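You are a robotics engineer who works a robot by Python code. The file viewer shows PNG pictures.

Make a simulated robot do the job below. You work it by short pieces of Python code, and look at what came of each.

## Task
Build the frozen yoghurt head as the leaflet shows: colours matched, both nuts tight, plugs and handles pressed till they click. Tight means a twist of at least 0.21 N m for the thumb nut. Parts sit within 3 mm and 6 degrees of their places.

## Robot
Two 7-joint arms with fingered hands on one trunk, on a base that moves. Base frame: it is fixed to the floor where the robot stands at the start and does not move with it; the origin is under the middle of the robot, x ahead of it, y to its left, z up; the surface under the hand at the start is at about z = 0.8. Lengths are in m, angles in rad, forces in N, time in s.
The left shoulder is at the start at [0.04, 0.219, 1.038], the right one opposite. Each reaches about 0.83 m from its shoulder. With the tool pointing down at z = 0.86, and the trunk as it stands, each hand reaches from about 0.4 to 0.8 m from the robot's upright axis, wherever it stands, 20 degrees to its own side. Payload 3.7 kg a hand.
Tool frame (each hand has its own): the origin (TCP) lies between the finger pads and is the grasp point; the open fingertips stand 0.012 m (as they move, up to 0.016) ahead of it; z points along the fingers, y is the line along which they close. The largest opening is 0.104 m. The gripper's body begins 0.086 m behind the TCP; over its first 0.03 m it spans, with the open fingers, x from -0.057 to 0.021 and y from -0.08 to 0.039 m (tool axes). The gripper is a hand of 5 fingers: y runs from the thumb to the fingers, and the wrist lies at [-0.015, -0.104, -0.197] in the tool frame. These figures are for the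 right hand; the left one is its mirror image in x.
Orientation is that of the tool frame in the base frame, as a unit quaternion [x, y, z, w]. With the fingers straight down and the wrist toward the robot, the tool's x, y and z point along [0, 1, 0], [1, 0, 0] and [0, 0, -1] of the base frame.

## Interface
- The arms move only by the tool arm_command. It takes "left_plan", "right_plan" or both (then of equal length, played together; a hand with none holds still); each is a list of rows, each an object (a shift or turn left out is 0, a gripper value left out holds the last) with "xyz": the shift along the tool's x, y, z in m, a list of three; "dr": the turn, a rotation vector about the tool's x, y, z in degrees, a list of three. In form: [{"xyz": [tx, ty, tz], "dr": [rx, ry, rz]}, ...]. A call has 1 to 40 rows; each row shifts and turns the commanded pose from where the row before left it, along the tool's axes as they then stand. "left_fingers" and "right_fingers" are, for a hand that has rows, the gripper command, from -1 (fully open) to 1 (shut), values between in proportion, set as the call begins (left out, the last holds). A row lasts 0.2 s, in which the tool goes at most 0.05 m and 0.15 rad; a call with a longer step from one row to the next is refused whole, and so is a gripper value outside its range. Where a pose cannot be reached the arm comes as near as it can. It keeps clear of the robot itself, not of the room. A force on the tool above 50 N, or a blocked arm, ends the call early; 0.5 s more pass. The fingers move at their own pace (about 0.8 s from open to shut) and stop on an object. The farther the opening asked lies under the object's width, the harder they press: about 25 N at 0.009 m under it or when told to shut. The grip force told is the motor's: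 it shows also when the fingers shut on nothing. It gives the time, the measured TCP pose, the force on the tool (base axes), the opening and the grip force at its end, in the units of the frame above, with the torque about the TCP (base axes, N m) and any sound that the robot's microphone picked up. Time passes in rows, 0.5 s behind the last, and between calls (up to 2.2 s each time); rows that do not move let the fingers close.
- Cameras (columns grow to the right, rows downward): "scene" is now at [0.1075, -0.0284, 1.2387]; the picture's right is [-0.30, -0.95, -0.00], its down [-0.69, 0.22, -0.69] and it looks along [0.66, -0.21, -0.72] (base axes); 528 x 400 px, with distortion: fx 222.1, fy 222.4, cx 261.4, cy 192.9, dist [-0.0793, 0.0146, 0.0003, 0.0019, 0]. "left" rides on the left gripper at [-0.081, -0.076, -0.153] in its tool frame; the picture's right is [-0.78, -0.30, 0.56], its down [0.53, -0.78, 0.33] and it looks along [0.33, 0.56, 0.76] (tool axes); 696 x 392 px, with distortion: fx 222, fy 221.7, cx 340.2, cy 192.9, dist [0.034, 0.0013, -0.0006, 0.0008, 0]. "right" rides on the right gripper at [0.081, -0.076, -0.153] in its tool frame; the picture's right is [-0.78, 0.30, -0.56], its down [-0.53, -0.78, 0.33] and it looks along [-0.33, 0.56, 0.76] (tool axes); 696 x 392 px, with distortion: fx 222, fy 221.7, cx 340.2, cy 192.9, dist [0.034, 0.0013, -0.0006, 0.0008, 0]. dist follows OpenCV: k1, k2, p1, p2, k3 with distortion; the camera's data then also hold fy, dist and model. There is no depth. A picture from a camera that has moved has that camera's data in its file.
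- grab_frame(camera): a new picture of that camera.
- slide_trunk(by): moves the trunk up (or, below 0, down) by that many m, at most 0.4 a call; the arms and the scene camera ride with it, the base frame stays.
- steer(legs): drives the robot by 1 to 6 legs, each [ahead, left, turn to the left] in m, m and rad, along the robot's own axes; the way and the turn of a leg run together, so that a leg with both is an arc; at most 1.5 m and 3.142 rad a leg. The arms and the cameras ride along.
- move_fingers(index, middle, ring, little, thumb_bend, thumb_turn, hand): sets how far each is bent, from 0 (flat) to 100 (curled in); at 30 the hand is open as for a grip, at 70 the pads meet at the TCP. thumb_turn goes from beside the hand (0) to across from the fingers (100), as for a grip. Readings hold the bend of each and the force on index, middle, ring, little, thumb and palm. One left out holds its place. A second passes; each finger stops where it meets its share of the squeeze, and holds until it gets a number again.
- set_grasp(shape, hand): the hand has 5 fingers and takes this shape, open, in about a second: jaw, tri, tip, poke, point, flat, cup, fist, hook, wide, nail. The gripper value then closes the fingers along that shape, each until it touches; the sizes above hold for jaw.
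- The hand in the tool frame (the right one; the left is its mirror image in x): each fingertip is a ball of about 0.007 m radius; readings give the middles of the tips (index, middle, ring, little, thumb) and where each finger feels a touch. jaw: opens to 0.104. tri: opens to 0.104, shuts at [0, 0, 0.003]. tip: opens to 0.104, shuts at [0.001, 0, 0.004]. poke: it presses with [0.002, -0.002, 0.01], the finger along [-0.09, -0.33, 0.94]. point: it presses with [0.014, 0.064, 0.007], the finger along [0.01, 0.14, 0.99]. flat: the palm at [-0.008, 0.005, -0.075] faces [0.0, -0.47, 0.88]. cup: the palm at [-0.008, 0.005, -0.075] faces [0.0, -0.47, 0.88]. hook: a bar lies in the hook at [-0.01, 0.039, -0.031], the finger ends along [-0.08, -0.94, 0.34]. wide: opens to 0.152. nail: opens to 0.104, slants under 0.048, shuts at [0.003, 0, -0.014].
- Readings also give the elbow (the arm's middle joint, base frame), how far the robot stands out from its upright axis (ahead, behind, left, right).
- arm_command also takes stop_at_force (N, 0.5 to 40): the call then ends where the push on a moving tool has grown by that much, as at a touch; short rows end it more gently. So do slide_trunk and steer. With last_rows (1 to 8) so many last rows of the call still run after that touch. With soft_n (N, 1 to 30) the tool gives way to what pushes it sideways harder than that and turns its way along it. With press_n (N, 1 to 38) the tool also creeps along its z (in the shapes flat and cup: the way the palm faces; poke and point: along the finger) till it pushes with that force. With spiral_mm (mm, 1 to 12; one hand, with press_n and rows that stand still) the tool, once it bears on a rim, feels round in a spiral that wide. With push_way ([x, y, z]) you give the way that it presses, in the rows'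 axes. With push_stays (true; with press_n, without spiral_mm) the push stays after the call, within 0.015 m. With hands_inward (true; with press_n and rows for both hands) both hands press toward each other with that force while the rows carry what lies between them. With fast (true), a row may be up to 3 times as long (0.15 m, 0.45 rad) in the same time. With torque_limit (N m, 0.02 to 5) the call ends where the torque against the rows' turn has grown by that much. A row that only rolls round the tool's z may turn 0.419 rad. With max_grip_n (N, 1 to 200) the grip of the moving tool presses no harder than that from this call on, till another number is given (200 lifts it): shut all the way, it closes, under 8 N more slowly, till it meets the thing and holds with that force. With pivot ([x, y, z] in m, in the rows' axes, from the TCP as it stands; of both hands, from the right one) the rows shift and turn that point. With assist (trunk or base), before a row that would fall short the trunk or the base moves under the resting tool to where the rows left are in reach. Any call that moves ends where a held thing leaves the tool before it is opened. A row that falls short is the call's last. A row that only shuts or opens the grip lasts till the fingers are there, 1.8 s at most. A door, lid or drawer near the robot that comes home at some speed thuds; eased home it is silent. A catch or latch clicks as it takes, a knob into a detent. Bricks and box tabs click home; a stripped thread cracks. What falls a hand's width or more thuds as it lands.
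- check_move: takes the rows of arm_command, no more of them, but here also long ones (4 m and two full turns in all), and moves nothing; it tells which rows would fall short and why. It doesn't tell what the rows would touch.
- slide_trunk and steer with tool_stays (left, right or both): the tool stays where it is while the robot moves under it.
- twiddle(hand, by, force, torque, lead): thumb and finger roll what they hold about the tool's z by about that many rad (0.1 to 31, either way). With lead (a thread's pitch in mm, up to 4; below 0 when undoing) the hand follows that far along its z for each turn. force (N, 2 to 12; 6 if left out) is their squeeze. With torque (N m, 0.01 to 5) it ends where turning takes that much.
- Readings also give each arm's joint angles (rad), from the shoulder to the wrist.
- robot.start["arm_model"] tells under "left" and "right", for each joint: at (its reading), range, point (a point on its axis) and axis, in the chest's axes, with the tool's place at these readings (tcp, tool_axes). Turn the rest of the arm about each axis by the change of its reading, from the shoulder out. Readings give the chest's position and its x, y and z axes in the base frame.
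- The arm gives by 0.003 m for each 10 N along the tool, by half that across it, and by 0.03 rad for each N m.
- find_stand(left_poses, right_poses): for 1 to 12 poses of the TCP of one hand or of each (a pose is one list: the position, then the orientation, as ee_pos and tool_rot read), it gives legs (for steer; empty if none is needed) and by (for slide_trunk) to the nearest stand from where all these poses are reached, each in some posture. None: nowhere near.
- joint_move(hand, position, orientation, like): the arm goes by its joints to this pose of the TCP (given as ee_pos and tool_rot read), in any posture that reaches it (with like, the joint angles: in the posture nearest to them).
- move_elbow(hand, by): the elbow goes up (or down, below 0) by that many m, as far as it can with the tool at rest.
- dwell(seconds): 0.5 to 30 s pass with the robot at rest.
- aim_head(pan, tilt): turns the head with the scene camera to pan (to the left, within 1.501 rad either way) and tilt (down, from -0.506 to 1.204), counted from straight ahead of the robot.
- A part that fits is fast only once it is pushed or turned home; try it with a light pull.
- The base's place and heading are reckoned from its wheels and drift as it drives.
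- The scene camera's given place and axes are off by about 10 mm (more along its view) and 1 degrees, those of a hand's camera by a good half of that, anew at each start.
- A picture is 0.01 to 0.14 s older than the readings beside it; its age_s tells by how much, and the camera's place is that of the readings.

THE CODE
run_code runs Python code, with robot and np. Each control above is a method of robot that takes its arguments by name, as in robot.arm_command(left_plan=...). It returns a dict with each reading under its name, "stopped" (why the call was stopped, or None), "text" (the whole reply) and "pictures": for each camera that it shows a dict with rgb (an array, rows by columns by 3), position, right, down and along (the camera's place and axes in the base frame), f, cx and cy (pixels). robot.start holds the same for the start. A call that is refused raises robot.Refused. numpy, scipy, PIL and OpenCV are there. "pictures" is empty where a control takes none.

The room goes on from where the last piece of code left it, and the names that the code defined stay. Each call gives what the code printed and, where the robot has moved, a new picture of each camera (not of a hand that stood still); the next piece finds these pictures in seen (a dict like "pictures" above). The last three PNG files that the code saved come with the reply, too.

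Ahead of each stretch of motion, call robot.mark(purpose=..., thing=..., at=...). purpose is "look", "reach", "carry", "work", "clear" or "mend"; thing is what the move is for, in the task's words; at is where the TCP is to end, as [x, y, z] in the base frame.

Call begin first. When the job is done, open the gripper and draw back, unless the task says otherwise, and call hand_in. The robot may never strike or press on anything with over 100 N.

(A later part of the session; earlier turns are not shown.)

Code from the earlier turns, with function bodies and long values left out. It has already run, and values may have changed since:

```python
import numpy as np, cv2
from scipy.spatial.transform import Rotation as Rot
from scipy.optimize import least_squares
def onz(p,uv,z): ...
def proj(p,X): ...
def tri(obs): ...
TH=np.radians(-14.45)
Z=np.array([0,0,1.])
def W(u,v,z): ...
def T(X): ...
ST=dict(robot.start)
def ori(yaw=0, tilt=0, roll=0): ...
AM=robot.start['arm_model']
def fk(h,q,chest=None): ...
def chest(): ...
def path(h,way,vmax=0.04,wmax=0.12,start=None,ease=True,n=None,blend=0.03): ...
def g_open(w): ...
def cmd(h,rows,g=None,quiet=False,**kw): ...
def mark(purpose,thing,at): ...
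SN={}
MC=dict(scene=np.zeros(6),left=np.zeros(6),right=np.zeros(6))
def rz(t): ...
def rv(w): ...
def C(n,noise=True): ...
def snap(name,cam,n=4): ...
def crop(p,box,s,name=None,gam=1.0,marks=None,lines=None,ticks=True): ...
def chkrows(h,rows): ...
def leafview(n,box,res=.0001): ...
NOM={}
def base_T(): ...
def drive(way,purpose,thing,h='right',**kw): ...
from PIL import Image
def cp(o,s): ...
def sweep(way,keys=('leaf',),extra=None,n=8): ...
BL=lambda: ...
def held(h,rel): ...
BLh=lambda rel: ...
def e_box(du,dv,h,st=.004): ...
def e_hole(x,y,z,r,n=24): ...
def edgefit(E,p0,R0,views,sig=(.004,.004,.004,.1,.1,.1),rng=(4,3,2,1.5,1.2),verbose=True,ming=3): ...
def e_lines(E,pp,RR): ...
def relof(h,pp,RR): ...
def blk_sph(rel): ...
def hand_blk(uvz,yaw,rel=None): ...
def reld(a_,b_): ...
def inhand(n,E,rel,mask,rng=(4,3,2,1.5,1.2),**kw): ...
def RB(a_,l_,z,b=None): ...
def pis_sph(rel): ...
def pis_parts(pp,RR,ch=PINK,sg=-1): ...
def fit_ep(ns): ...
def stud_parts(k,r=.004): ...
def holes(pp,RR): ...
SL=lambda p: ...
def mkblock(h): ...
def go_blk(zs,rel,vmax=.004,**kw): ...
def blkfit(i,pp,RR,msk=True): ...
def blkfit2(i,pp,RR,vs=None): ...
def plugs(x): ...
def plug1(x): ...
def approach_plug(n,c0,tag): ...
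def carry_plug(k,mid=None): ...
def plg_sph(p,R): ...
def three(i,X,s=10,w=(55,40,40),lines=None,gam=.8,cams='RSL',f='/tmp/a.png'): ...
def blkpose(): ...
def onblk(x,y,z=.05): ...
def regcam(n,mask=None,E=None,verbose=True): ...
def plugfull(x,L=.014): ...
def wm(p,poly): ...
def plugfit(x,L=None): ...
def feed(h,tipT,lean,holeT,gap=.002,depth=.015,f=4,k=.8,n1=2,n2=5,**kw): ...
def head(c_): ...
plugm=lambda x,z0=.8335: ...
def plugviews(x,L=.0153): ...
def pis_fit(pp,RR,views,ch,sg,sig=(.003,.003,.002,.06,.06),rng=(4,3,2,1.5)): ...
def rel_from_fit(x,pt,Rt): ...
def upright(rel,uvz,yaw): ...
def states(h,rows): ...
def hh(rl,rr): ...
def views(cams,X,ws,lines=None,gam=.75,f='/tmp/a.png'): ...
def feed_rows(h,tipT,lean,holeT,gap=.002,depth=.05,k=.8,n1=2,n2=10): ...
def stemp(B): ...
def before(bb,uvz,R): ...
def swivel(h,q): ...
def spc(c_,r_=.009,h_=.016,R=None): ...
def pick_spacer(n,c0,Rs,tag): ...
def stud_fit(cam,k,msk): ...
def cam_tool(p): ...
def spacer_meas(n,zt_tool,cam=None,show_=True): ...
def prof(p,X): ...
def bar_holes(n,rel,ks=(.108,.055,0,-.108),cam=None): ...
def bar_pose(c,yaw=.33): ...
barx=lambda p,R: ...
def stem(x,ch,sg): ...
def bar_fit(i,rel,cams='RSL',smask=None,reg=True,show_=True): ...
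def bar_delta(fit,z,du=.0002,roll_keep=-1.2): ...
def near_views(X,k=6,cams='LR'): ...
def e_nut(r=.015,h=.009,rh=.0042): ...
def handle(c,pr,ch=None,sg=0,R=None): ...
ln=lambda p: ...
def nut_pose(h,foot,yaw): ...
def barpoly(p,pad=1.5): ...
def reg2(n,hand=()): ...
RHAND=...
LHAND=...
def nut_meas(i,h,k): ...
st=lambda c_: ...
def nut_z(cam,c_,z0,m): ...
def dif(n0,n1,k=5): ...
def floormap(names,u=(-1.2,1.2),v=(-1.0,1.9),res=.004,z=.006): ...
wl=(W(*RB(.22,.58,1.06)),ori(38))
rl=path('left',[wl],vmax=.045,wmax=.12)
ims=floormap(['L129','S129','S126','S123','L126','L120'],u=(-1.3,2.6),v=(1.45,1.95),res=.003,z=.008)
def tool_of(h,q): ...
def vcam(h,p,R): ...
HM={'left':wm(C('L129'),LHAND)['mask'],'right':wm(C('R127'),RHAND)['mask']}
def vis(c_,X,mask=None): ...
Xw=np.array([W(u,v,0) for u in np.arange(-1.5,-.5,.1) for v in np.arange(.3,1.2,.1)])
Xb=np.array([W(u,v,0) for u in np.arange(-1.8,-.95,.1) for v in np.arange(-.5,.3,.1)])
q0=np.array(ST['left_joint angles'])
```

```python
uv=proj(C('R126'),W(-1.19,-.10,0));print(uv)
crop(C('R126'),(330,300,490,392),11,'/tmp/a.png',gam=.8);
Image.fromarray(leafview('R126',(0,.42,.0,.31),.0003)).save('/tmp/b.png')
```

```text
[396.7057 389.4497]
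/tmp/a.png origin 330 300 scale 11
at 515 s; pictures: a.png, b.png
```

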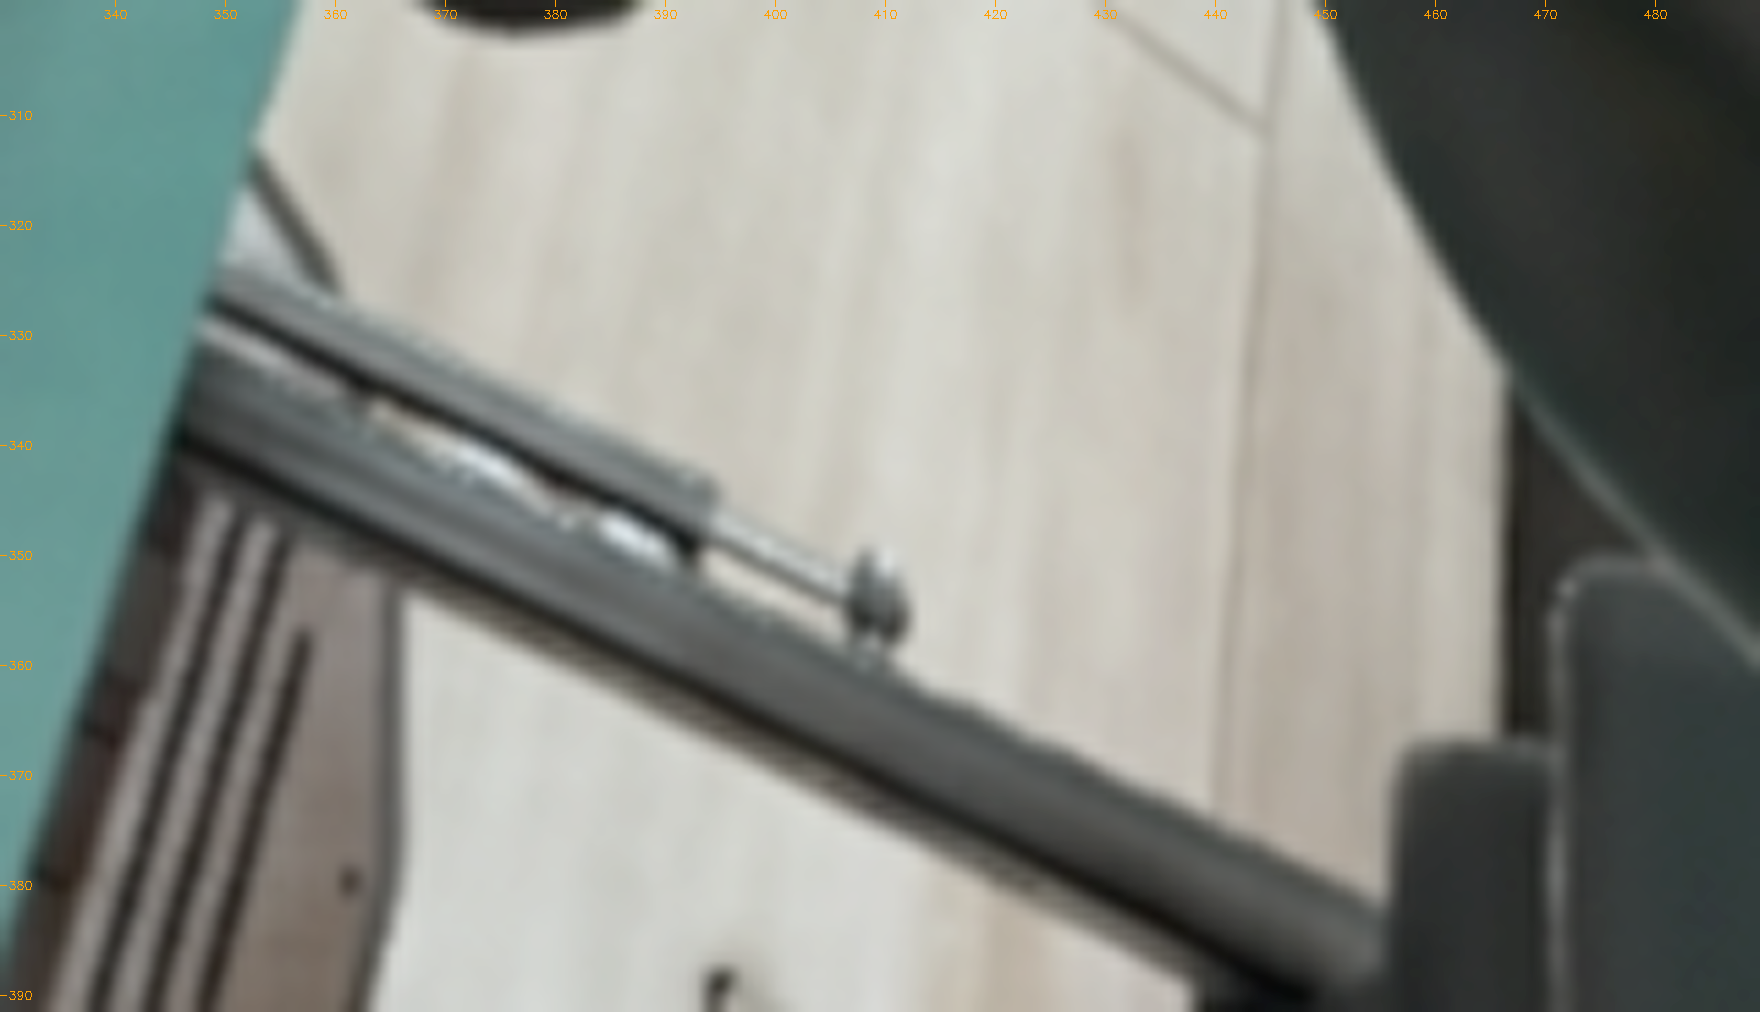

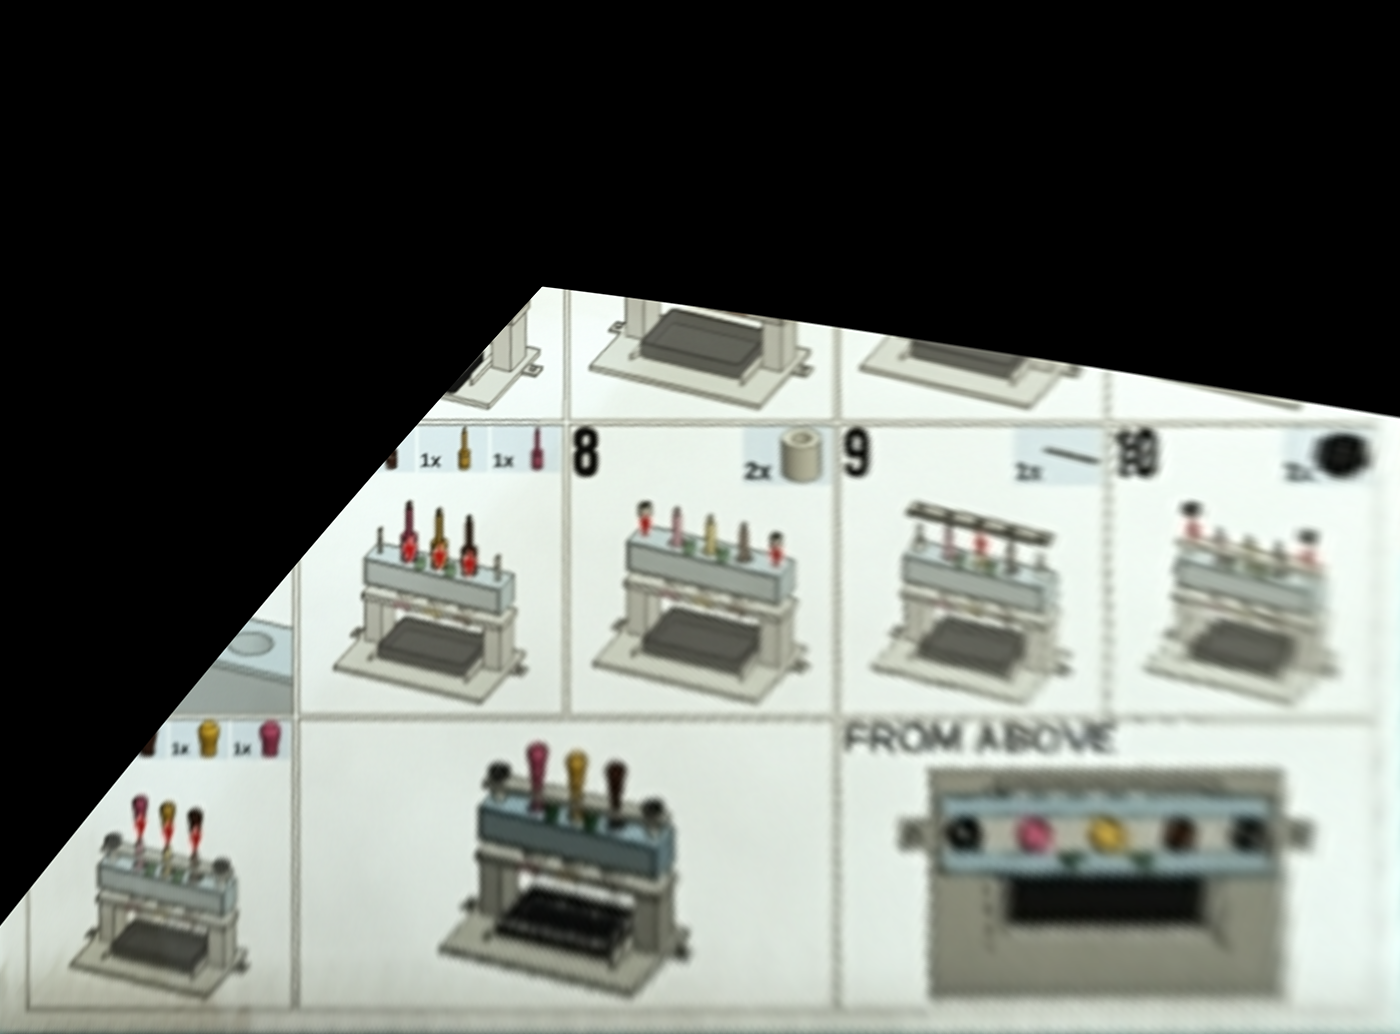

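```python
Xn=onz(C('R126'),(396.5,390.5),.007);print(T(Xn))
o=[]
for n in SN:
    c_=C(n)
    if vis(c_,Xn[None].repeat(2,0),HM.get(c_['cam']))[0]: o.append(n)
print(o)
if o: views([C(n) for n in o[:3]],Xn,(30,30,30))
b=base_T();print(b)
for h,sy in(('left',1),('right',-1)):
    for yaw,tilt in((90,0),(45,0),(0,0),(90,-20)):
        R=ori(yaw*sy,tilt);p=W(*RB(.12,.42*sy,.012))
        try: r=robot.find_stand(**{h+'_poses':[list(map(float,np.r_[p,R.as_quat()]))]});print(h,yaw,tilt,r['text'][:200].replace('\n',' | '))
        except Exception as e: print(h,yaw,tilt,'ERR',e)
```

```text
[-1.1822 -0.0949  0.007 ]
['S58', 'L58', 'S59', 'S62']
origin 86 174 scale 10; origin 262 269 scale 10; origin 86 174 scale 10; 
[-0.4948 -0.0071  0.0048]
left 90 0 legs: None | by: None
left 45 0 legs: None | by: None
left 0 0 legs: None | by: None
left 90 -20 legs: None | by: None
right 90 0 legs: None | by: None
right 45 0 legs: None | by: None
right 0 0 legs: None | by: None
right 90 -20 legs: None | by: None
at 515 s; pictures: scene, a.png
```

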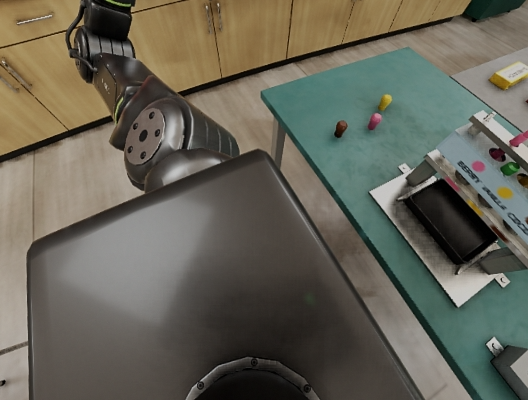

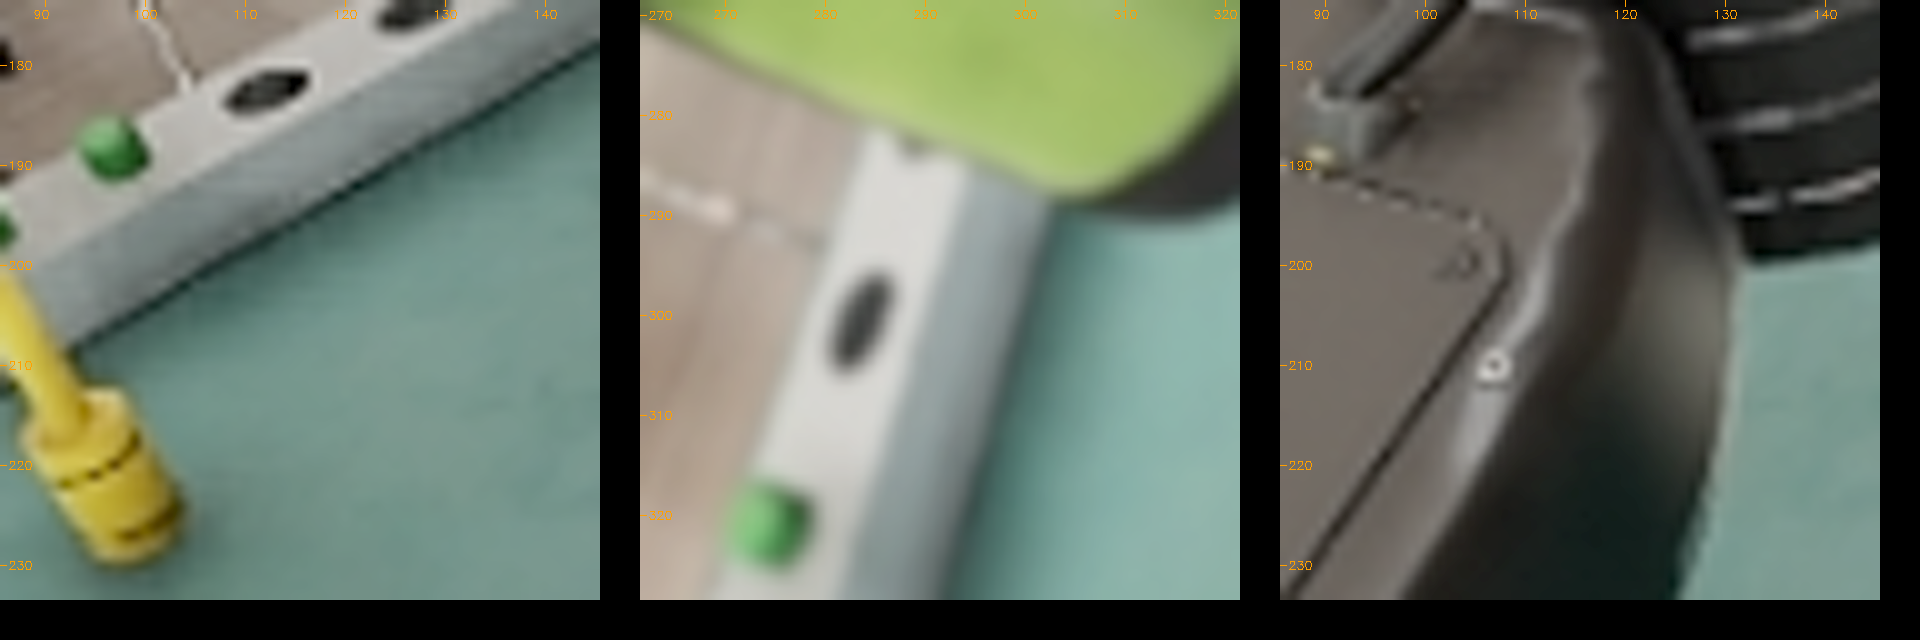

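```python
print(AM['left']['point'] if 'point' in AM['left'] else AM['left'].keys());print(AM['left']['axis']);print(AM['left']['at'],AM['left']['tcp'])
for z in(.4,.3,.2,.12,.08,.05,.03):
    o=[]
    for a_,l_,yaw,tilt in((.12,.42,90,0),(.12,.42,90,-25),(.05,.36,0,0),(.0,.40,45,-25),(.4,.2,0,0)):
        R=ori(yaw,tilt);p=W(*RB(a_,l_,z))
        r=robot.find_stand(left_poses=[list(map(float,np.r_[p,R.as_quat()]))]);o.append((r.get('legs'),r.get('by')))
    print(z,o)
```

```text
[[0.0393, 0.1517, 0.0005], [0.0393, 0.2202, 0.0004], [0.1016, 0.2642, 0.0573], [0.2467, 0.3512, 0.2025], [0.2335, 0.2687, 0.2495], [0.1802, 0.0886, 0.3155], [0.2133, 0.0886, 0.2716]]
[[0.0, -1.0, 0.001], [-0.6751, 0.0008, 0.7378], [-0.6544, -0.4624, -0.5983], [0.7561, -0.4107, -0.5096], [0.2679, 0.9046, -0.3315], [-0.7982, 0.0157, -0.6022], [-0.6023, 0.0008, 0.7983]]
[2.31116, 0.47997, -1.09013, 1.97711, 1.87867, -2.0101, 1.5872] [0.2847, 0.0734, 0.1183]
0.4 [([], 0.0), ([], 0.0), ([], 0.0), ([], 0.0), ([], -0.1)]
0.3 [([], -0.1), ([], -0.1), ([], -0.1), ([], -0.1), ([], -0.2)]
0.2 [([], -0.2), ([], -0.2), ([], -0.2), ([], -0.2), ([[0.075, 0.0, 0.0]], -0.2)]
0.12 [([[0.0, 0.075, 0.0]], -0.2), ([[0.075, 0.075, 0.0]], -0.2), ([[-0.075, 0.075, 0.0]], -0.2), ([[0.0, 0.075, 0.0]], -0.2), ([[0.15, -0.075, 0.0]], -0.2)]
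0.08 [([], -0.2), ([[0.075, 0.075, 0.0]], -0.2), ([[-0.075, 0.075, 0.0]], -0.2), ([[0.0, 0.075, 0.0]], -0.2), ([[0.15, -0.075, 0.0]], -0.2)]
0.05 [(None, None), ([[0.075, 0.075, 0.0]], -0.2), (None, None), ([[-0.075, 0.075, 0.0]], -0.2), (None, None)]
0.03 [(None, None), (None, None), (None, None), (None, None), (None, None)]
at 515 s; pictures: scene
```

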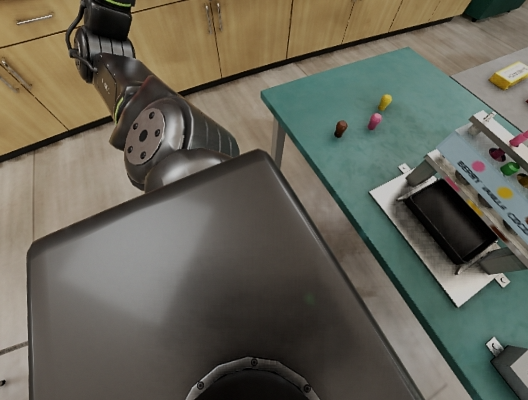

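```python
BB4=(-.58,-.14,90)
sweep([BB4],('leaf','stems','bar'),n=8)
print(ST['right_elbow'],ST['stands out'])
```

```text
[-0.52 -0.01] 11 True [{'leaf': (0.75, 10), 'stems': (0.586, 10), 'bar': (0.546, 10)}, {'leaf': (0.296, 22), 'stems': (0.122, 16), 'bar': (0.102, 15)}]
[-0.53 -0.02] 23 True [{'leaf': (0.839, 10), 'stems': (0.669, 10), 'bar': (0.632, 10)}, {'leaf': (0.292, 22), 'stems': (0.089, 18), 'bar': (0.096, 21)}]
[-0.55 -0.04] 34 True [{'leaf': (0.918, 10), 'stems': (0.747, 10), 'bar': (0.715, 10)}, {'leaf': (0.3, 26), 'stems': (0.092, 21), 'bar': (0.102, 21)}]
[-0.56 -0.06] 45 True [{'leaf': (0.991, 10), 'stems': (0.819, 10), 'bar': (0.792, 10)}, {'leaf': (0.322, 26), 'stems': (0.11, 21), 'bar': (0.12, 21)}]
[-0.57 -0.08] 56 True [{'leaf': (1.057, 10), 'stems': (0.884, 10), 'bar': (0.862, 10)}, {'leaf': (0.316, 38), 'stems': (0.148, 24), 'bar': (0.15, 21)}]
[-0.58 -0.1 ] 68 True [{'leaf': (1.115, 10), 'stems': (0.941, 10), 'bar': (0.926, 10)}, {'leaf': (0.303, 38), 'stems': (0.146, 38), 'bar': (0.148, 38)}]
[-0.58 -0.12] 79 True [{'leaf': (1.163, 10), 'stems': (0.989, 10), 'bar': (0.981, 10)}, {'leaf': (0.303, 38), 'stems': (0.122, 38), 'bar': (0.146, 38)}]
[-0.58 -0.14] 90 True [{'leaf': (1.179, 38), 'stems': (1.028, 10), 'bar': (1.025, 10)}, {'leaf': (0.316, 38), 'stems': (0.128, 38), 'bar': (0.151, 38)}]
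[0.008, -0.4425, 1.1894] [0.419, 0.408, 0.644, 0.55]
at 515 s; pictures: none, as the robot has not moved
```

```python
r=drive([BB4],'mend','thumb nut','left')
snap('L130','left',n=6);snap('S130','scene');snap('R130','right')
Image.fromarray(cv2.resize(C('L130')['rgb'],None,fx=2.5,fy=2.5,interpolation=cv2.INTER_CUBIC)).save('/tmp/b.png')
print(proj(C('L130'),Xn))
```

```text
[[-0.171 -0.037  1.566]]
left T [-1.1582  0.0894  1.0606] F [-0.3, 0.0, 0.1] M [-0.05, -0.02, -0.01] w 0.0498 gf 0.0 ff [0.1, 0.0, 0.1, 0.0, 0.0, 0.0]
right T [-0.3575  0.2309  1.0833] F [0.0, -0.9, 0.7] M [-0.01, 0.01, 0.02] w 0.034 gf 0.1 ff [0.0, 0.0, 0.0, 0.0, 0.0, 0.0]
stopped: None | time: 519.3
base [-0.5794 -0.1419] 89.31509884333278 [0.419, 0.408, 0.644, 0.55]
[462.2962 324.7253]
at 519 s; pictures: scene, right, left, b.png
```

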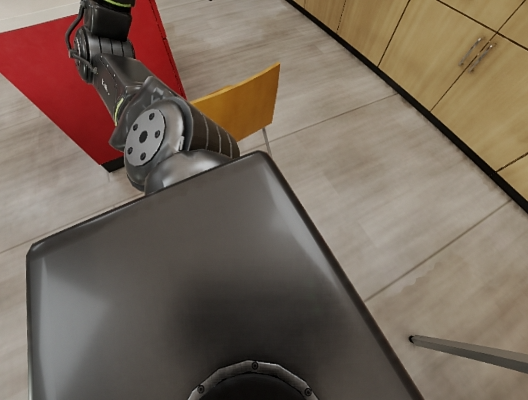

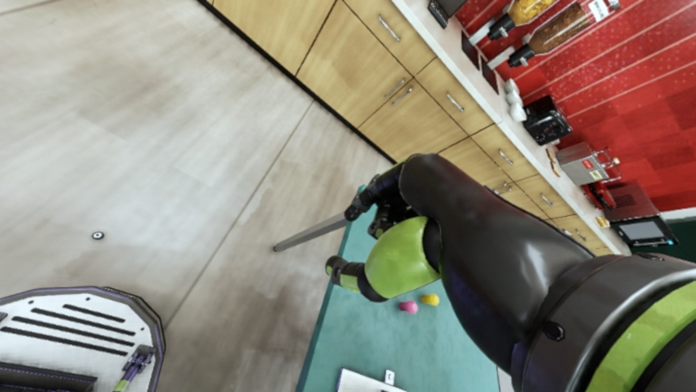

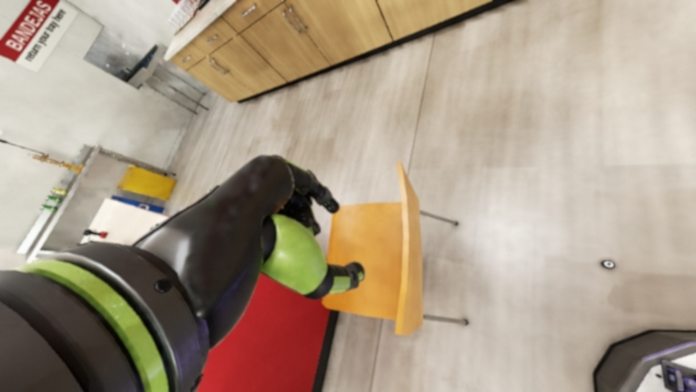

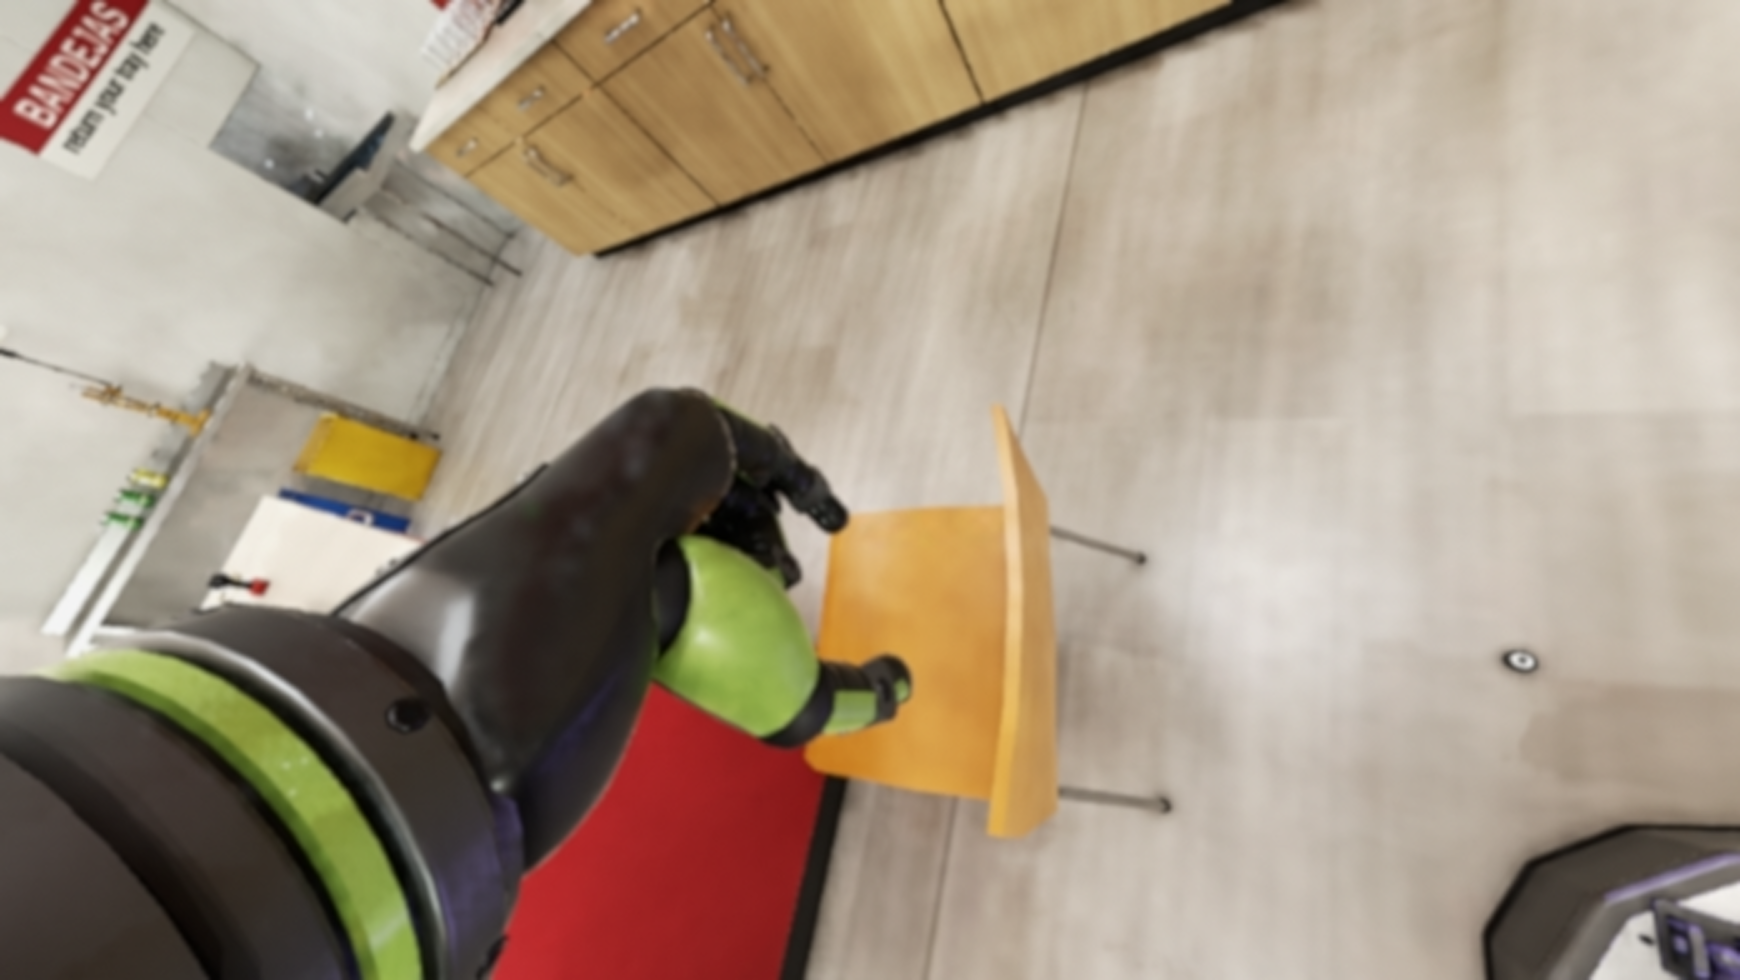

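```python
Image.fromarray(np.hstack([crop(C('R130'),(83,220,113,250),24,gam=.8),crop(C('L130'),(593,249,623,279),24,gam=.8)])).save('/tmp/a.png')
X,e=tri([(C('R130'),(97.7,235.3)),(C('L130'),(607.8,263.8))]);print(T(X),e)
b=base_T()
def to_rb(t): b=base_T();return np.r_[rz(-b[2])[:2,:2]@(np.array(t[:2])-b[:2]),t[2]]
for n,uv in(('R130',(97.7,235.3)),('L130',(607.8,263.8))): t=T(onz(C(n),uv,.013));print(t,to_rb(t))
print('chair feet',[np.round(T(onz(C('L130'),uv,0)),3) for uv in((456.5,223),(466,321.5))])
X1,e=tri([(C('L130'),(399,162.5)),(C('S130'),(280,63))]);print('chair back corner',T(X1),e)
print('table leg foot',T(onz(C('R130'),(275,249),0)),T(onz(C('S130'),(411,339),0)))
# base outline
for n,pts in(('R130',[(0,298),(40,288),(95,286),(138,296),(160,320),(165,350),(157,391)]),('L130',[(696,330),(650,330),(612,346),(594,374),(596,391)])):
    for z in(.05,.15): print(n,z,[np.round(to_rb(T(onz(C(n),uv,z)))[:2],2).tolist() for uv in pts])
```

```text
[-0.7739  0.2587  0.0044] [array([ 0.1, -0.2]), array([0. , 0.2])]
[-0.7715  0.2574  0.013 ] [0.3969 0.1968 0.013 ]
[-0.7758  0.2581  0.013 ] [0.3976 0.2012 0.013 ]
chair feet [array([-1.242,  0.344,  0.   ]), array([-1.171, -0.079,  0.   ])]
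chair back corner [-1.237   0.2957  0.7922] [array([ 0.4, -1.1]), array([-0.7,  0.2])]
table leg foot [-0.1374  0.4956  0.    ] [-0.1352  0.4975  0.    ]
R130 0.05 [[0.17, 0.24], [0.21, 0.19], [0.25, 0.08], [0.26, -0.04], [0.21, -0.15], [0.14, -0.22], [0.03, -0.28]]
R130 0.15 [[0.18, 0.21], [0.22, 0.16], [0.26, 0.06], [0.26, -0.05], [0.22, -0.15], [0.15, -0.22], [0.06, -0.26]]
L130 0.05 [[0.25, 0.07], [0.22, 0.14], [0.14, 0.21], [0.05, 0.25], [0.01, 0.25]]
L130 0.15 [[0.25, 0.1], [0.22, 0.17], [0.15, 0.23], [0.06, 0.27], [0.02, 0.27]]
at 519 s; pictures: a.png
```

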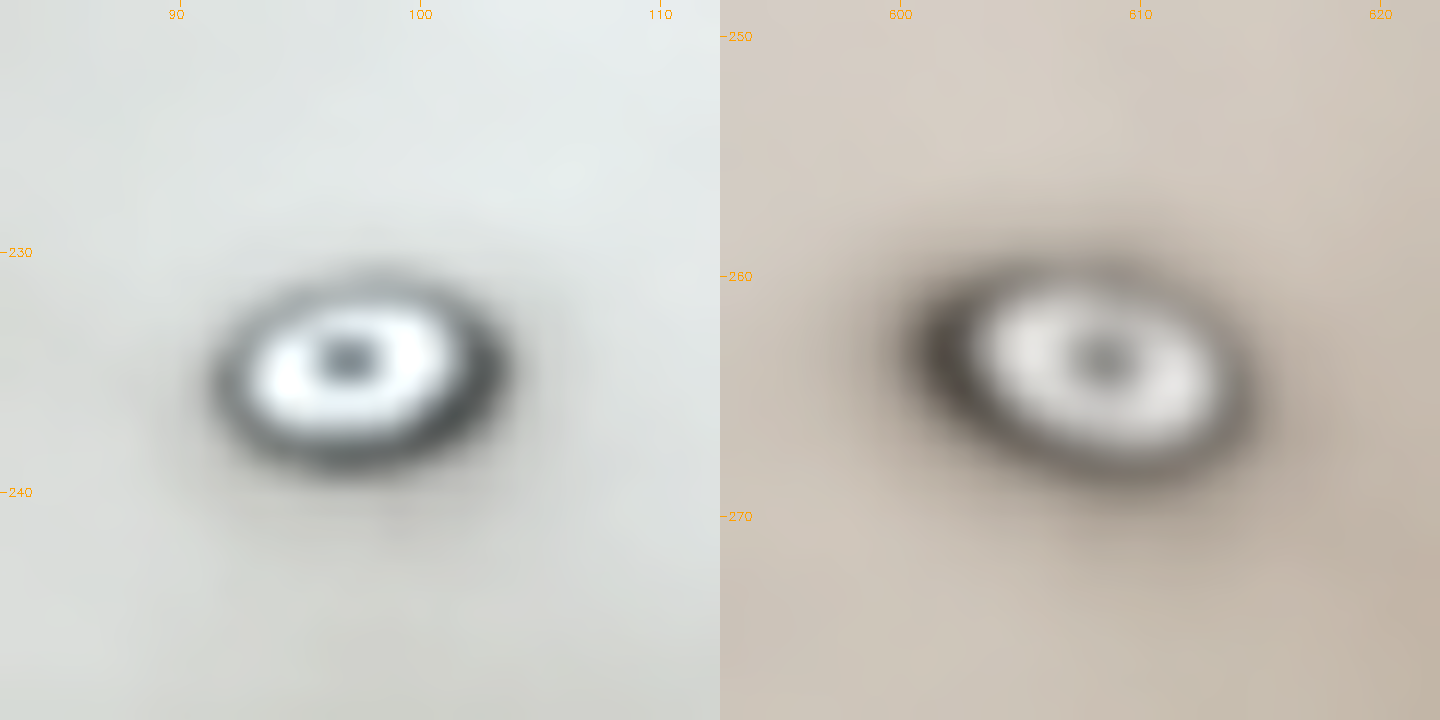

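```python
NF=np.array([-.7738,.2581])
def ik_all(h,p,R,ch,n=40,seed=0):
    rs=np.random.RandomState(seed);rg=np.array(AM[h]['range']);c,Rc=ch;pc=Rc.T@(p-c);Rt=Rc.T@R.as_matrix();o=[]
    for _ in range(n):
        q0=rs.uniform(rg[:,0]+.1,rg[:,1]-.1)
        def f(q): t,Rm,_=fk(h,q);return np.r_[(t-pc)*10,Rot.from_matrix(Rm@Rt.T).as_rotvec()*2,(q-q0)*.001]
        s=least_squares(f,q0,bounds=(rg[:,0],rg[:,1]),xtol=1e-4,ftol=1e-5,max_nfev=60)
        if np.linalg.norm(s.fun[:6])<.01:
            t,Rm,pts=fk(h,s.x);o.append((round(float(np.min(np.minimum(s.x-rg[:,0],rg[:,1]-s.x))),2),np.round(s.x,2),np.round(pts[3],2)))
    o.sort(key=lambda x:-x[0]);return o
print(chest(),ST['trunk travel left (down, up)'])
c_,Rc=chest();chl=(c_-Z*.279,Rc);hd=np.degrees(base_T()[2])
for a_,l_,yr in((.28,.33,28),(.26,.35,35),(.24,.36,40)):
    o=ik_all('left',W(*RB(a_,l_,.011)),ori(hd+yr),chl,n=24);print(a_,l_,yr,len(o));[print('   ',x) for x in o[:7]]
```

```text
(array([-0.1217, -0.0444,  1.0417]), array([[ 0.2682, -0.9634, -0.0011],
       [ 0.9634,  0.2682, -0.0005],
       [ 0.0008, -0.0009,  1.    ]])) [-0.28, 0.191]
0.28 0.33 28 12
    (0.74, array([ 0.06,  0.48, -1.07,  0.81, -0.75, -0.56,  2.26]), array([ 0.07,  0.35, -0.29]))
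    (0.71, array([-0.11,  0.31, -0.45,  0.81, -0.98, -0.37,  1.91]), array([ 0.02,  0.31, -0.3 ]))
    (0.66, array([ 0.12,  0.5 , -1.23,  0.81, -0.68, -0.6 ,  2.34]), array([ 0.08,  0.35, -0.28]))
    (0.59, array([-0.14,  0.19, -0.12,  0.81,  2.07,  0.25, -1.47]), array([ 0.01,  0.28, -0.31]))
    (0.54, array([-0.15,  0.13,  0.01,  0.81,  2.06,  0.2 , -1.59]), array([ 0.01,  0.26, -0.31]))
    (0.45, array([-0.14,  0.05,  0.22,  0.81, -1.  , -0.12,  1.27]), array([ 0.02,  0.24, -0.32]))
    (0.32, array([-0.08, -0.08,  0.58,  0.81,  0.59, -0.07, -0.69]), array([ 0.03,  0.2 , -0.32]))
0.26 0.35 35 12
    (0.69, array([ 0.02,  0.5 , -1.05,  0.83, -0.7 , -0.61,  2.32]), array([ 0.06,  0.36, -0.29]))
    (0.62, array([-0.18,  0.22, -0.15,  0.83, -1.05, -0.33,  1.8 ]), array([ 0.  ,  0.29, -0.31]))
    (0.6, array([ 0.08,  0.52, -1.22,  0.83, -0.63, -0.65,  2.4 ]), array([ 0.07,  0.36, -0.28]))
    (0.58, array([-0.18,  0.18, -0.06,  0.83,  2.07,  0.29, -1.41]), array([ 0.  ,  0.28, -0.31]))
    (0.44, array([-0.17,  0.04,  0.28,  0.83,  2.06,  0.15, -1.74]), array([ 0.01,  0.24, -0.32]))
    (0.43, array([-0.17,  0.03,  0.3 ,  0.83, -1.07, -0.15,  1.37]), array([ 0.01,  0.24, -0.32]))
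    (0.43, array([-0.16,  0.03,  0.31,  0.83,  2.08,  0.14, -1.79]), array([ 0.01,  0.23, -0.32]))
0.24 0.36 40 12
    (0.73, array([-0.19,  0.33, -0.42,  0.86, -0.93, -0.48,  2.03]), array([ 0.  ,  0.32, -0.3 ]))
    (0.64, array([-0.02,  0.51, -1.03,  0.86, -0.68, -0.66,  2.36]), array([ 0.04,  0.36, -0.29]))
    (0.55, array([-0.22,  0.14,  0.04,  0.86,  2.04,  0.3 , -1.4 ]), array([-0.01,  0.27, -0.31]))
    (0.48, array([ 0.1 ,  0.55, -1.35,  0.86, -0.54, -0.73,  2.52]), array([ 0.07,  0.37, -0.28]))
    (0.41, array([-0.2 ,  0.01,  0.35,  0.86,  2.01,  0.16, -1.69]), array([-0.  ,  0.23, -0.31]))
    (0.39, array([-0.19, -0.01,  0.41,  0.86,  2.03,  0.14, -1.77]), array([-0.  ,  0.22, -0.31]))
    (0.36, array([-0.17, -0.04,  0.48,  0.86, -1.05, -0.11,  1.25]), array([ 0.  ,  0.22, -0.32]))
at 519 s; pictures: none, as the robot has not moved
```

```python
def frame(z,y): z=np.array(z,float);z/=np.linalg.norm(z);y=np.array(y,float);y=y-z*(y@z);y/=np.linalg.norm(y);return np.c_[np.cross(y,z),y,z]
def ho_frames(el,az,phi,sg=1):
    """robot-frame tool axes; left points to the right and up by el, az turns the axis to the front"""
    e,a=np.radians([el,az]);zl=np.array([np.sin(a)*np.cos(e),-np.cos(a)*np.cos(e),np.sin(e)])
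    FL=frame(zl,[1,0,0]);FL=Rot.from_rotvec(zl*np.radians(phi)).as_matrix()@FL
    FR=frame(-zl,-sg*FL[:,0]);return FL,FR
def ik_near(h,pc,Rt,q0):
    rg=np.array(AM[h]['range'])
    def f(q): t,Rm,_=fk(h,q);return np.r_[(t-pc)*10,Rot.from_matrix(Rm@Rt.T).as_rotvec()*2,(q-q0)*.004,np.maximum(.35-np.minimum(q-rg[:,0],rg[:,1]-q),0)*.05]
    s=least_squares(f,np.clip(q0,rg[:,0]+.01,rg[:,1]-.01),bounds=(rg[:,0],rg[:,1]),xtol=1e-4,ftol=1e-5,max_nfev=50);t,Rm,pts=fk(h,s.x)
    return s.x,np.linalg.norm(s.fun[:6]),float(np.min(np.minimum(s.x-rg[:,0],rg[:,1]-s.x))),pts[3]
qR=np.array(ST['right_joint angles']);qL=np.array([0,.45,-.9,.9,-.8,-.55,2.2]);print(qR)
for el in(0,30):
  for phi in(-90,-45,0,45,90):
    FL,FR=ho_frames(el,0,phi);pc=np.array([.36,.02,-.06])
    a=ik_near('left',pc,FL,qL);b_=ik_near('right',pc,FR,qR)
    print(el,phi,'yL',np.round(FL[:,1],1),'yR',np.round(FR[:,1],1),'| L',np.round(a[0],2),round(a[1],2),round(a[2],2),np.round(a[3],2),'| R',np.round(b_[0],2),round(b_[1],2),round(b_[2],2),np.round(b_[3],2))
```

```text
[ 2.557  1.044 -1.78   2.15  -1.393  1.553 -2.047]
0 -90 yL [ 0.  0. -1.] yR [ 1. -0.  0.] | L [ 1.38  0.99 -1.19  2.22  1.98 -0.95  2.71] 0.0 0.29 [ 0.23  0.48 -0.03] | R [ 0.29  0.53 -0.51  2.5  -2.52  0.74 -1.4 ] 0.0 0.02 [ 0.14 -0.37 -0.26]
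0 -45 yL [ 0.7  0.  -0.7] yR [ 0.7 -0.   0.7] | L [ 0.84  0.96 -0.74  2.48  1.18 -0.9   2.54] 0.0 0.03 [ 0.19  0.47 -0.12] | R [ 0.65  0.86 -1.11  2.26 -1.8  -0.34 -2.67] 0.0 0.26 [ 0.18 -0.45 -0.17]
0 0 yL [1. 0. 0.] yR [ 0. -0.  1.] | L [ 0.62  1.03 -0.88  2.51  0.18 -0.41  2.51] 0.0 0.01 [ 0.15  0.48 -0.14] | R [ 1.14  0.81 -1.6   1.95 -2.37 -0.92 -2.66] 0.0 0.34 [ 0.25 -0.43 -0.1 ]
0 45 yL [0.7 0.  0.7] yR [-0.7 -0.   0.7] | L [ 0.17  0.67 -0.48  2.27 -0.65  0.24  2.4 ] 0.0 0.25 [ 0.1   0.41 -0.25] | R [ 1.36  0.72 -1.68  1.73 -2.75 -1.19 -2.93] 0.0 0.07 [ 0.28 -0.41 -0.05]
0 90 yL [0. 0. 1.] yR [-1. -0.  0.] | L [ 1.8   0.6  -2.57  2.09 -1.82 -1.53  3.  ] 0.45 0.0 [0.3  0.39 0.04] | R [ 1.83  0.65 -2.08  1.72  0.29  1.25 -0.39] 0.0 0.49 [ 0.3  -0.39  0.06]
30 -90 yL [ 0.  -0.5 -0.9] yR [1. 0. 0.] | L [ 2.1   0.82 -2.57  2.37  1.48  0.56  3.  ] 0.45 0.0 [0.24 0.45 0.1 ] | R [ 1.42  0.87 -1.29  2.51 -2.4   0.96 -0.9 ] 0.02 0.0 [ 0.26 -0.45 -0.03]
30 -45 yL [ 0.7 -0.4 -0.6] yR [0.7 0.4 0.6] | L [ 0.54  1.01 -0.87  2.4   0.89 -0.16  2.66] 0.0 0.11 [ 0.14  0.48 -0.15] | R [ 1.    0.95 -1.09  2.39 -2.46  0.33 -1.83] 0.0 0.12 [ 0.21 -0.47 -0.1 ]
30 0 yL [1. 0. 0.] yR [-0.   0.5  0.9] | L [ 0.03  0.57 -0.55  2.33 -0.2   0.01  2.65] 0.0 0.18 [ 0.07  0.38 -0.27] | R [ 1.79  0.89 -2.03  2.1  -2.34 -0.59 -2.43] 0.0 0.42 [ 0.25 -0.45  0.04]
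30 45 yL [0.7 0.4 0.6] yR [-0.7  0.4  0.6] | L [-0.07  0.14 -0.36  2.04 -0.37  0.62  2.02] 0.0 0.47 [ 0.04  0.26 -0.32] | R [ 2.03  0.64 -2.25  1.82 -2.62 -1.07 -2.73] 0.0 0.24 [ 0.28 -0.39  0.11]
30 90 yL [0.  0.5 0.9] yR [-1.  0.  0.] | L [ 1.55  0.38 -2.46  1.83 -1.85 -2.01  3.  ] 0.3 0.0 [ 0.34  0.33 -0.02] | R [ 2.12  0.51 -2.18  1.69  0.13  1.23  0.1 ] 0.0 0.38 [ 0.29 -0.36  0.14]
at 519 s; pictures: none, as the robot has not moved
```

```python
res=[]
for pc in([.40,.0,-.2],[.42,.05,-.12],[.45,.05,-.08]):
  for el in(0,20):
    for az in(0,20):
      for phi in(-75,-55,-35):
        FL,FR=ho_frames(el,az,phi);a=ik_near('left',np.array(pc),FL,qL);b_=ik_near('right',np.array(pc),FR,qR)
        res.append((round(min(a[2],b_[2],abs(a[0][5]),b_[0][5]),2),pc,el,az,phi,np.round(a[0],2),np.round(b_[0],2),round(a[1]+b_[1],2)))
res.sort(key=lambda x:-x[0])
for x in res[:12]: print(*x)
```

```text
0.35 [0.45, 0.05, -0.08] 20 0 -75 [ 0.86  0.93 -0.85  1.95  2.08 -0.78  2.02] [ 0.9   0.68 -0.98  2.15 -2.52  0.58 -1.45] 0.0
0.34 [0.45, 0.05, -0.08] 0 0 -75 [ 0.9   0.75 -0.61  1.97  1.66 -1.28  2.39] [ 0.47  0.47 -0.67  2.08 -2.36  0.34 -1.81] 0.0
0.28 [0.42, 0.05, -0.12] 0 0 -75 [ 0.75  0.82 -0.62  2.09  1.62 -1.18  2.38] [ 0.31  0.47 -0.66  2.12 -2.32  0.28 -1.97] 0.0
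0.28 [0.45, 0.05, -0.08] 20 20 -75 [ 0.51  0.76 -0.45  2.2   1.4  -0.88  2.72] [ 1.35  0.76 -1.43  1.9  -1.18  0.28 -2.44] 0.0
0.19 [0.42, 0.05, -0.12] 20 0 -55 [ 1.82  1.01 -2.31  2.13  1.11  0.34  2.81] [ 0.64  0.68 -0.91  2.13 -2.39  0.26 -2.07] 0.0
0.15 [0.42, 0.05, -0.12] 20 20 -75 [ 0.37  0.85 -0.5   2.27  1.36 -0.73  2.68] [ 1.31  0.8  -1.53  2.   -1.32  0.15 -2.38] 0.0
0.02 [0.45, 0.05, -0.08] 20 0 -55 [ 2.04  0.91 -2.45  2.06  1.11  0.41  2.98] [ 0.84  0.69 -0.97  2.06 -2.32  0.27 -1.98] 0.0
0.0 [0.42, 0.05, -0.12] 20 0 -75 [ 2.02  0.85 -2.57  2.15  1.25  0.46  3.  ] [ 0.57  0.58 -0.77  2.23 -2.52  0.65 -1.7 ] 0.29
-0.29 [0.45, 0.05, -0.08] 0 0 -55 [ 0.87  0.88 -0.7   2.1   1.52 -0.98  2.21] [ 0.83  0.69 -1.19  1.96 -1.73 -0.29 -2.5 ] 0.0
-0.3 [0.45, 0.05, -0.08] 20 0 -35 [ 1.13  1.09 -1.43  2.12  0.87  0.05  2.66] [ 1.29  0.78 -1.56  1.93 -1.98 -0.3  -2.4 ] 0.0
-0.33 [0.4, 0.0, -0.2] 20 0 -55 [ 1.03  0.95 -1.63  2.06  0.93  0.09  2.66] [ 0.95  0.95 -1.56  2.06 -1.72 -0.33 -2.67] 0.0
-0.35 [0.4, 0.0, -0.2] 20 20 -75 [ 0.25  0.72 -0.69  2.21  1.09 -0.6   2.65] [ 1.6   0.84 -2.18  1.98 -1.99 -0.35 -1.73] 0.0
at 519 s; pictures: none, as the robot has not moved
```

```python
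hd=50;bb=NF-rz(np.radians(hd))[:2,:2]@np.array([.28,.33]);BB5=(bb[0],bb[1],hd);print(BB5)
sweep([BB5],('stems','bar','table'),n=3)
r=drive([BB5],'mend','thumb nut','left')
snap('L131','left',n=6);snap('R131','right',n=6)
print(proj(C('L131'),W(*NF,.013)),proj(C('R131'),W(*NF,.013)))
uv=proj(C('L131'),W(*NF,.013));crop(C('L131'),(uv[0]-20,uv[1]-20,uv[0]+20,uv[1]+20),16,'/tmp/a.png');
```

```text
(np.float64(-0.7009858644829683), np.float64(-0.16851235526987185), 50)
[-0.62 -0.16] 76 True [{'stems': (1.008, 10), 'bar': (1.001, 10), 'table': (0.902, 10)}, {'stems': (0.152, 38), 'bar': (0.158, 38), 'table': (0.288, 21)}]
[-0.66 -0.17] 63 True [{'stems': (0.978, 10), 'bar': (0.965, 10), 'table': (0.865, 10)}, {'stems': (0.241, 26), 'bar': (0.218, 38), 'table': (0.281, 21)}]
[-0.7  -0.17] 50 True [{'stems': (0.936, 10), 'bar': (0.919, 10), 'table': (0.816, 10)}, {'stems': (0.235, 26), 'bar': (0.241, 26), 'table': (0.28, 18)}]
[[-0.069  0.107 -0.686]]
left T [-1.0054  0.3747  1.0599] F [0.0, 0.3, -0.8] M [-0.02, -0.03, 0.01] w 0.0498 gf 0.1 ff [0.0, 0.0, 0.0, 0.0, 0.0, 0.0]
right T [-0.2929 -0.0175  1.0822] F [0.4, 0.0, 0.0] M [-0.01, 0.02, -0.01] w 0.034 gf 0.1 ff [0.0, 0.0, 0.0, 0.0, 0.0, 0.0]
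stopped: None | time: 521.7
base [-0.6965 -0.1642] 50.58315189248913 [0.42, 0.408, 0.643, 0.551]
[555.1665 286.2018] [ 14.1513 248.9935]
/tmp/a.png origin 535 266 scale 16
at 522 s; pictures: scene, right, left, a.png
```

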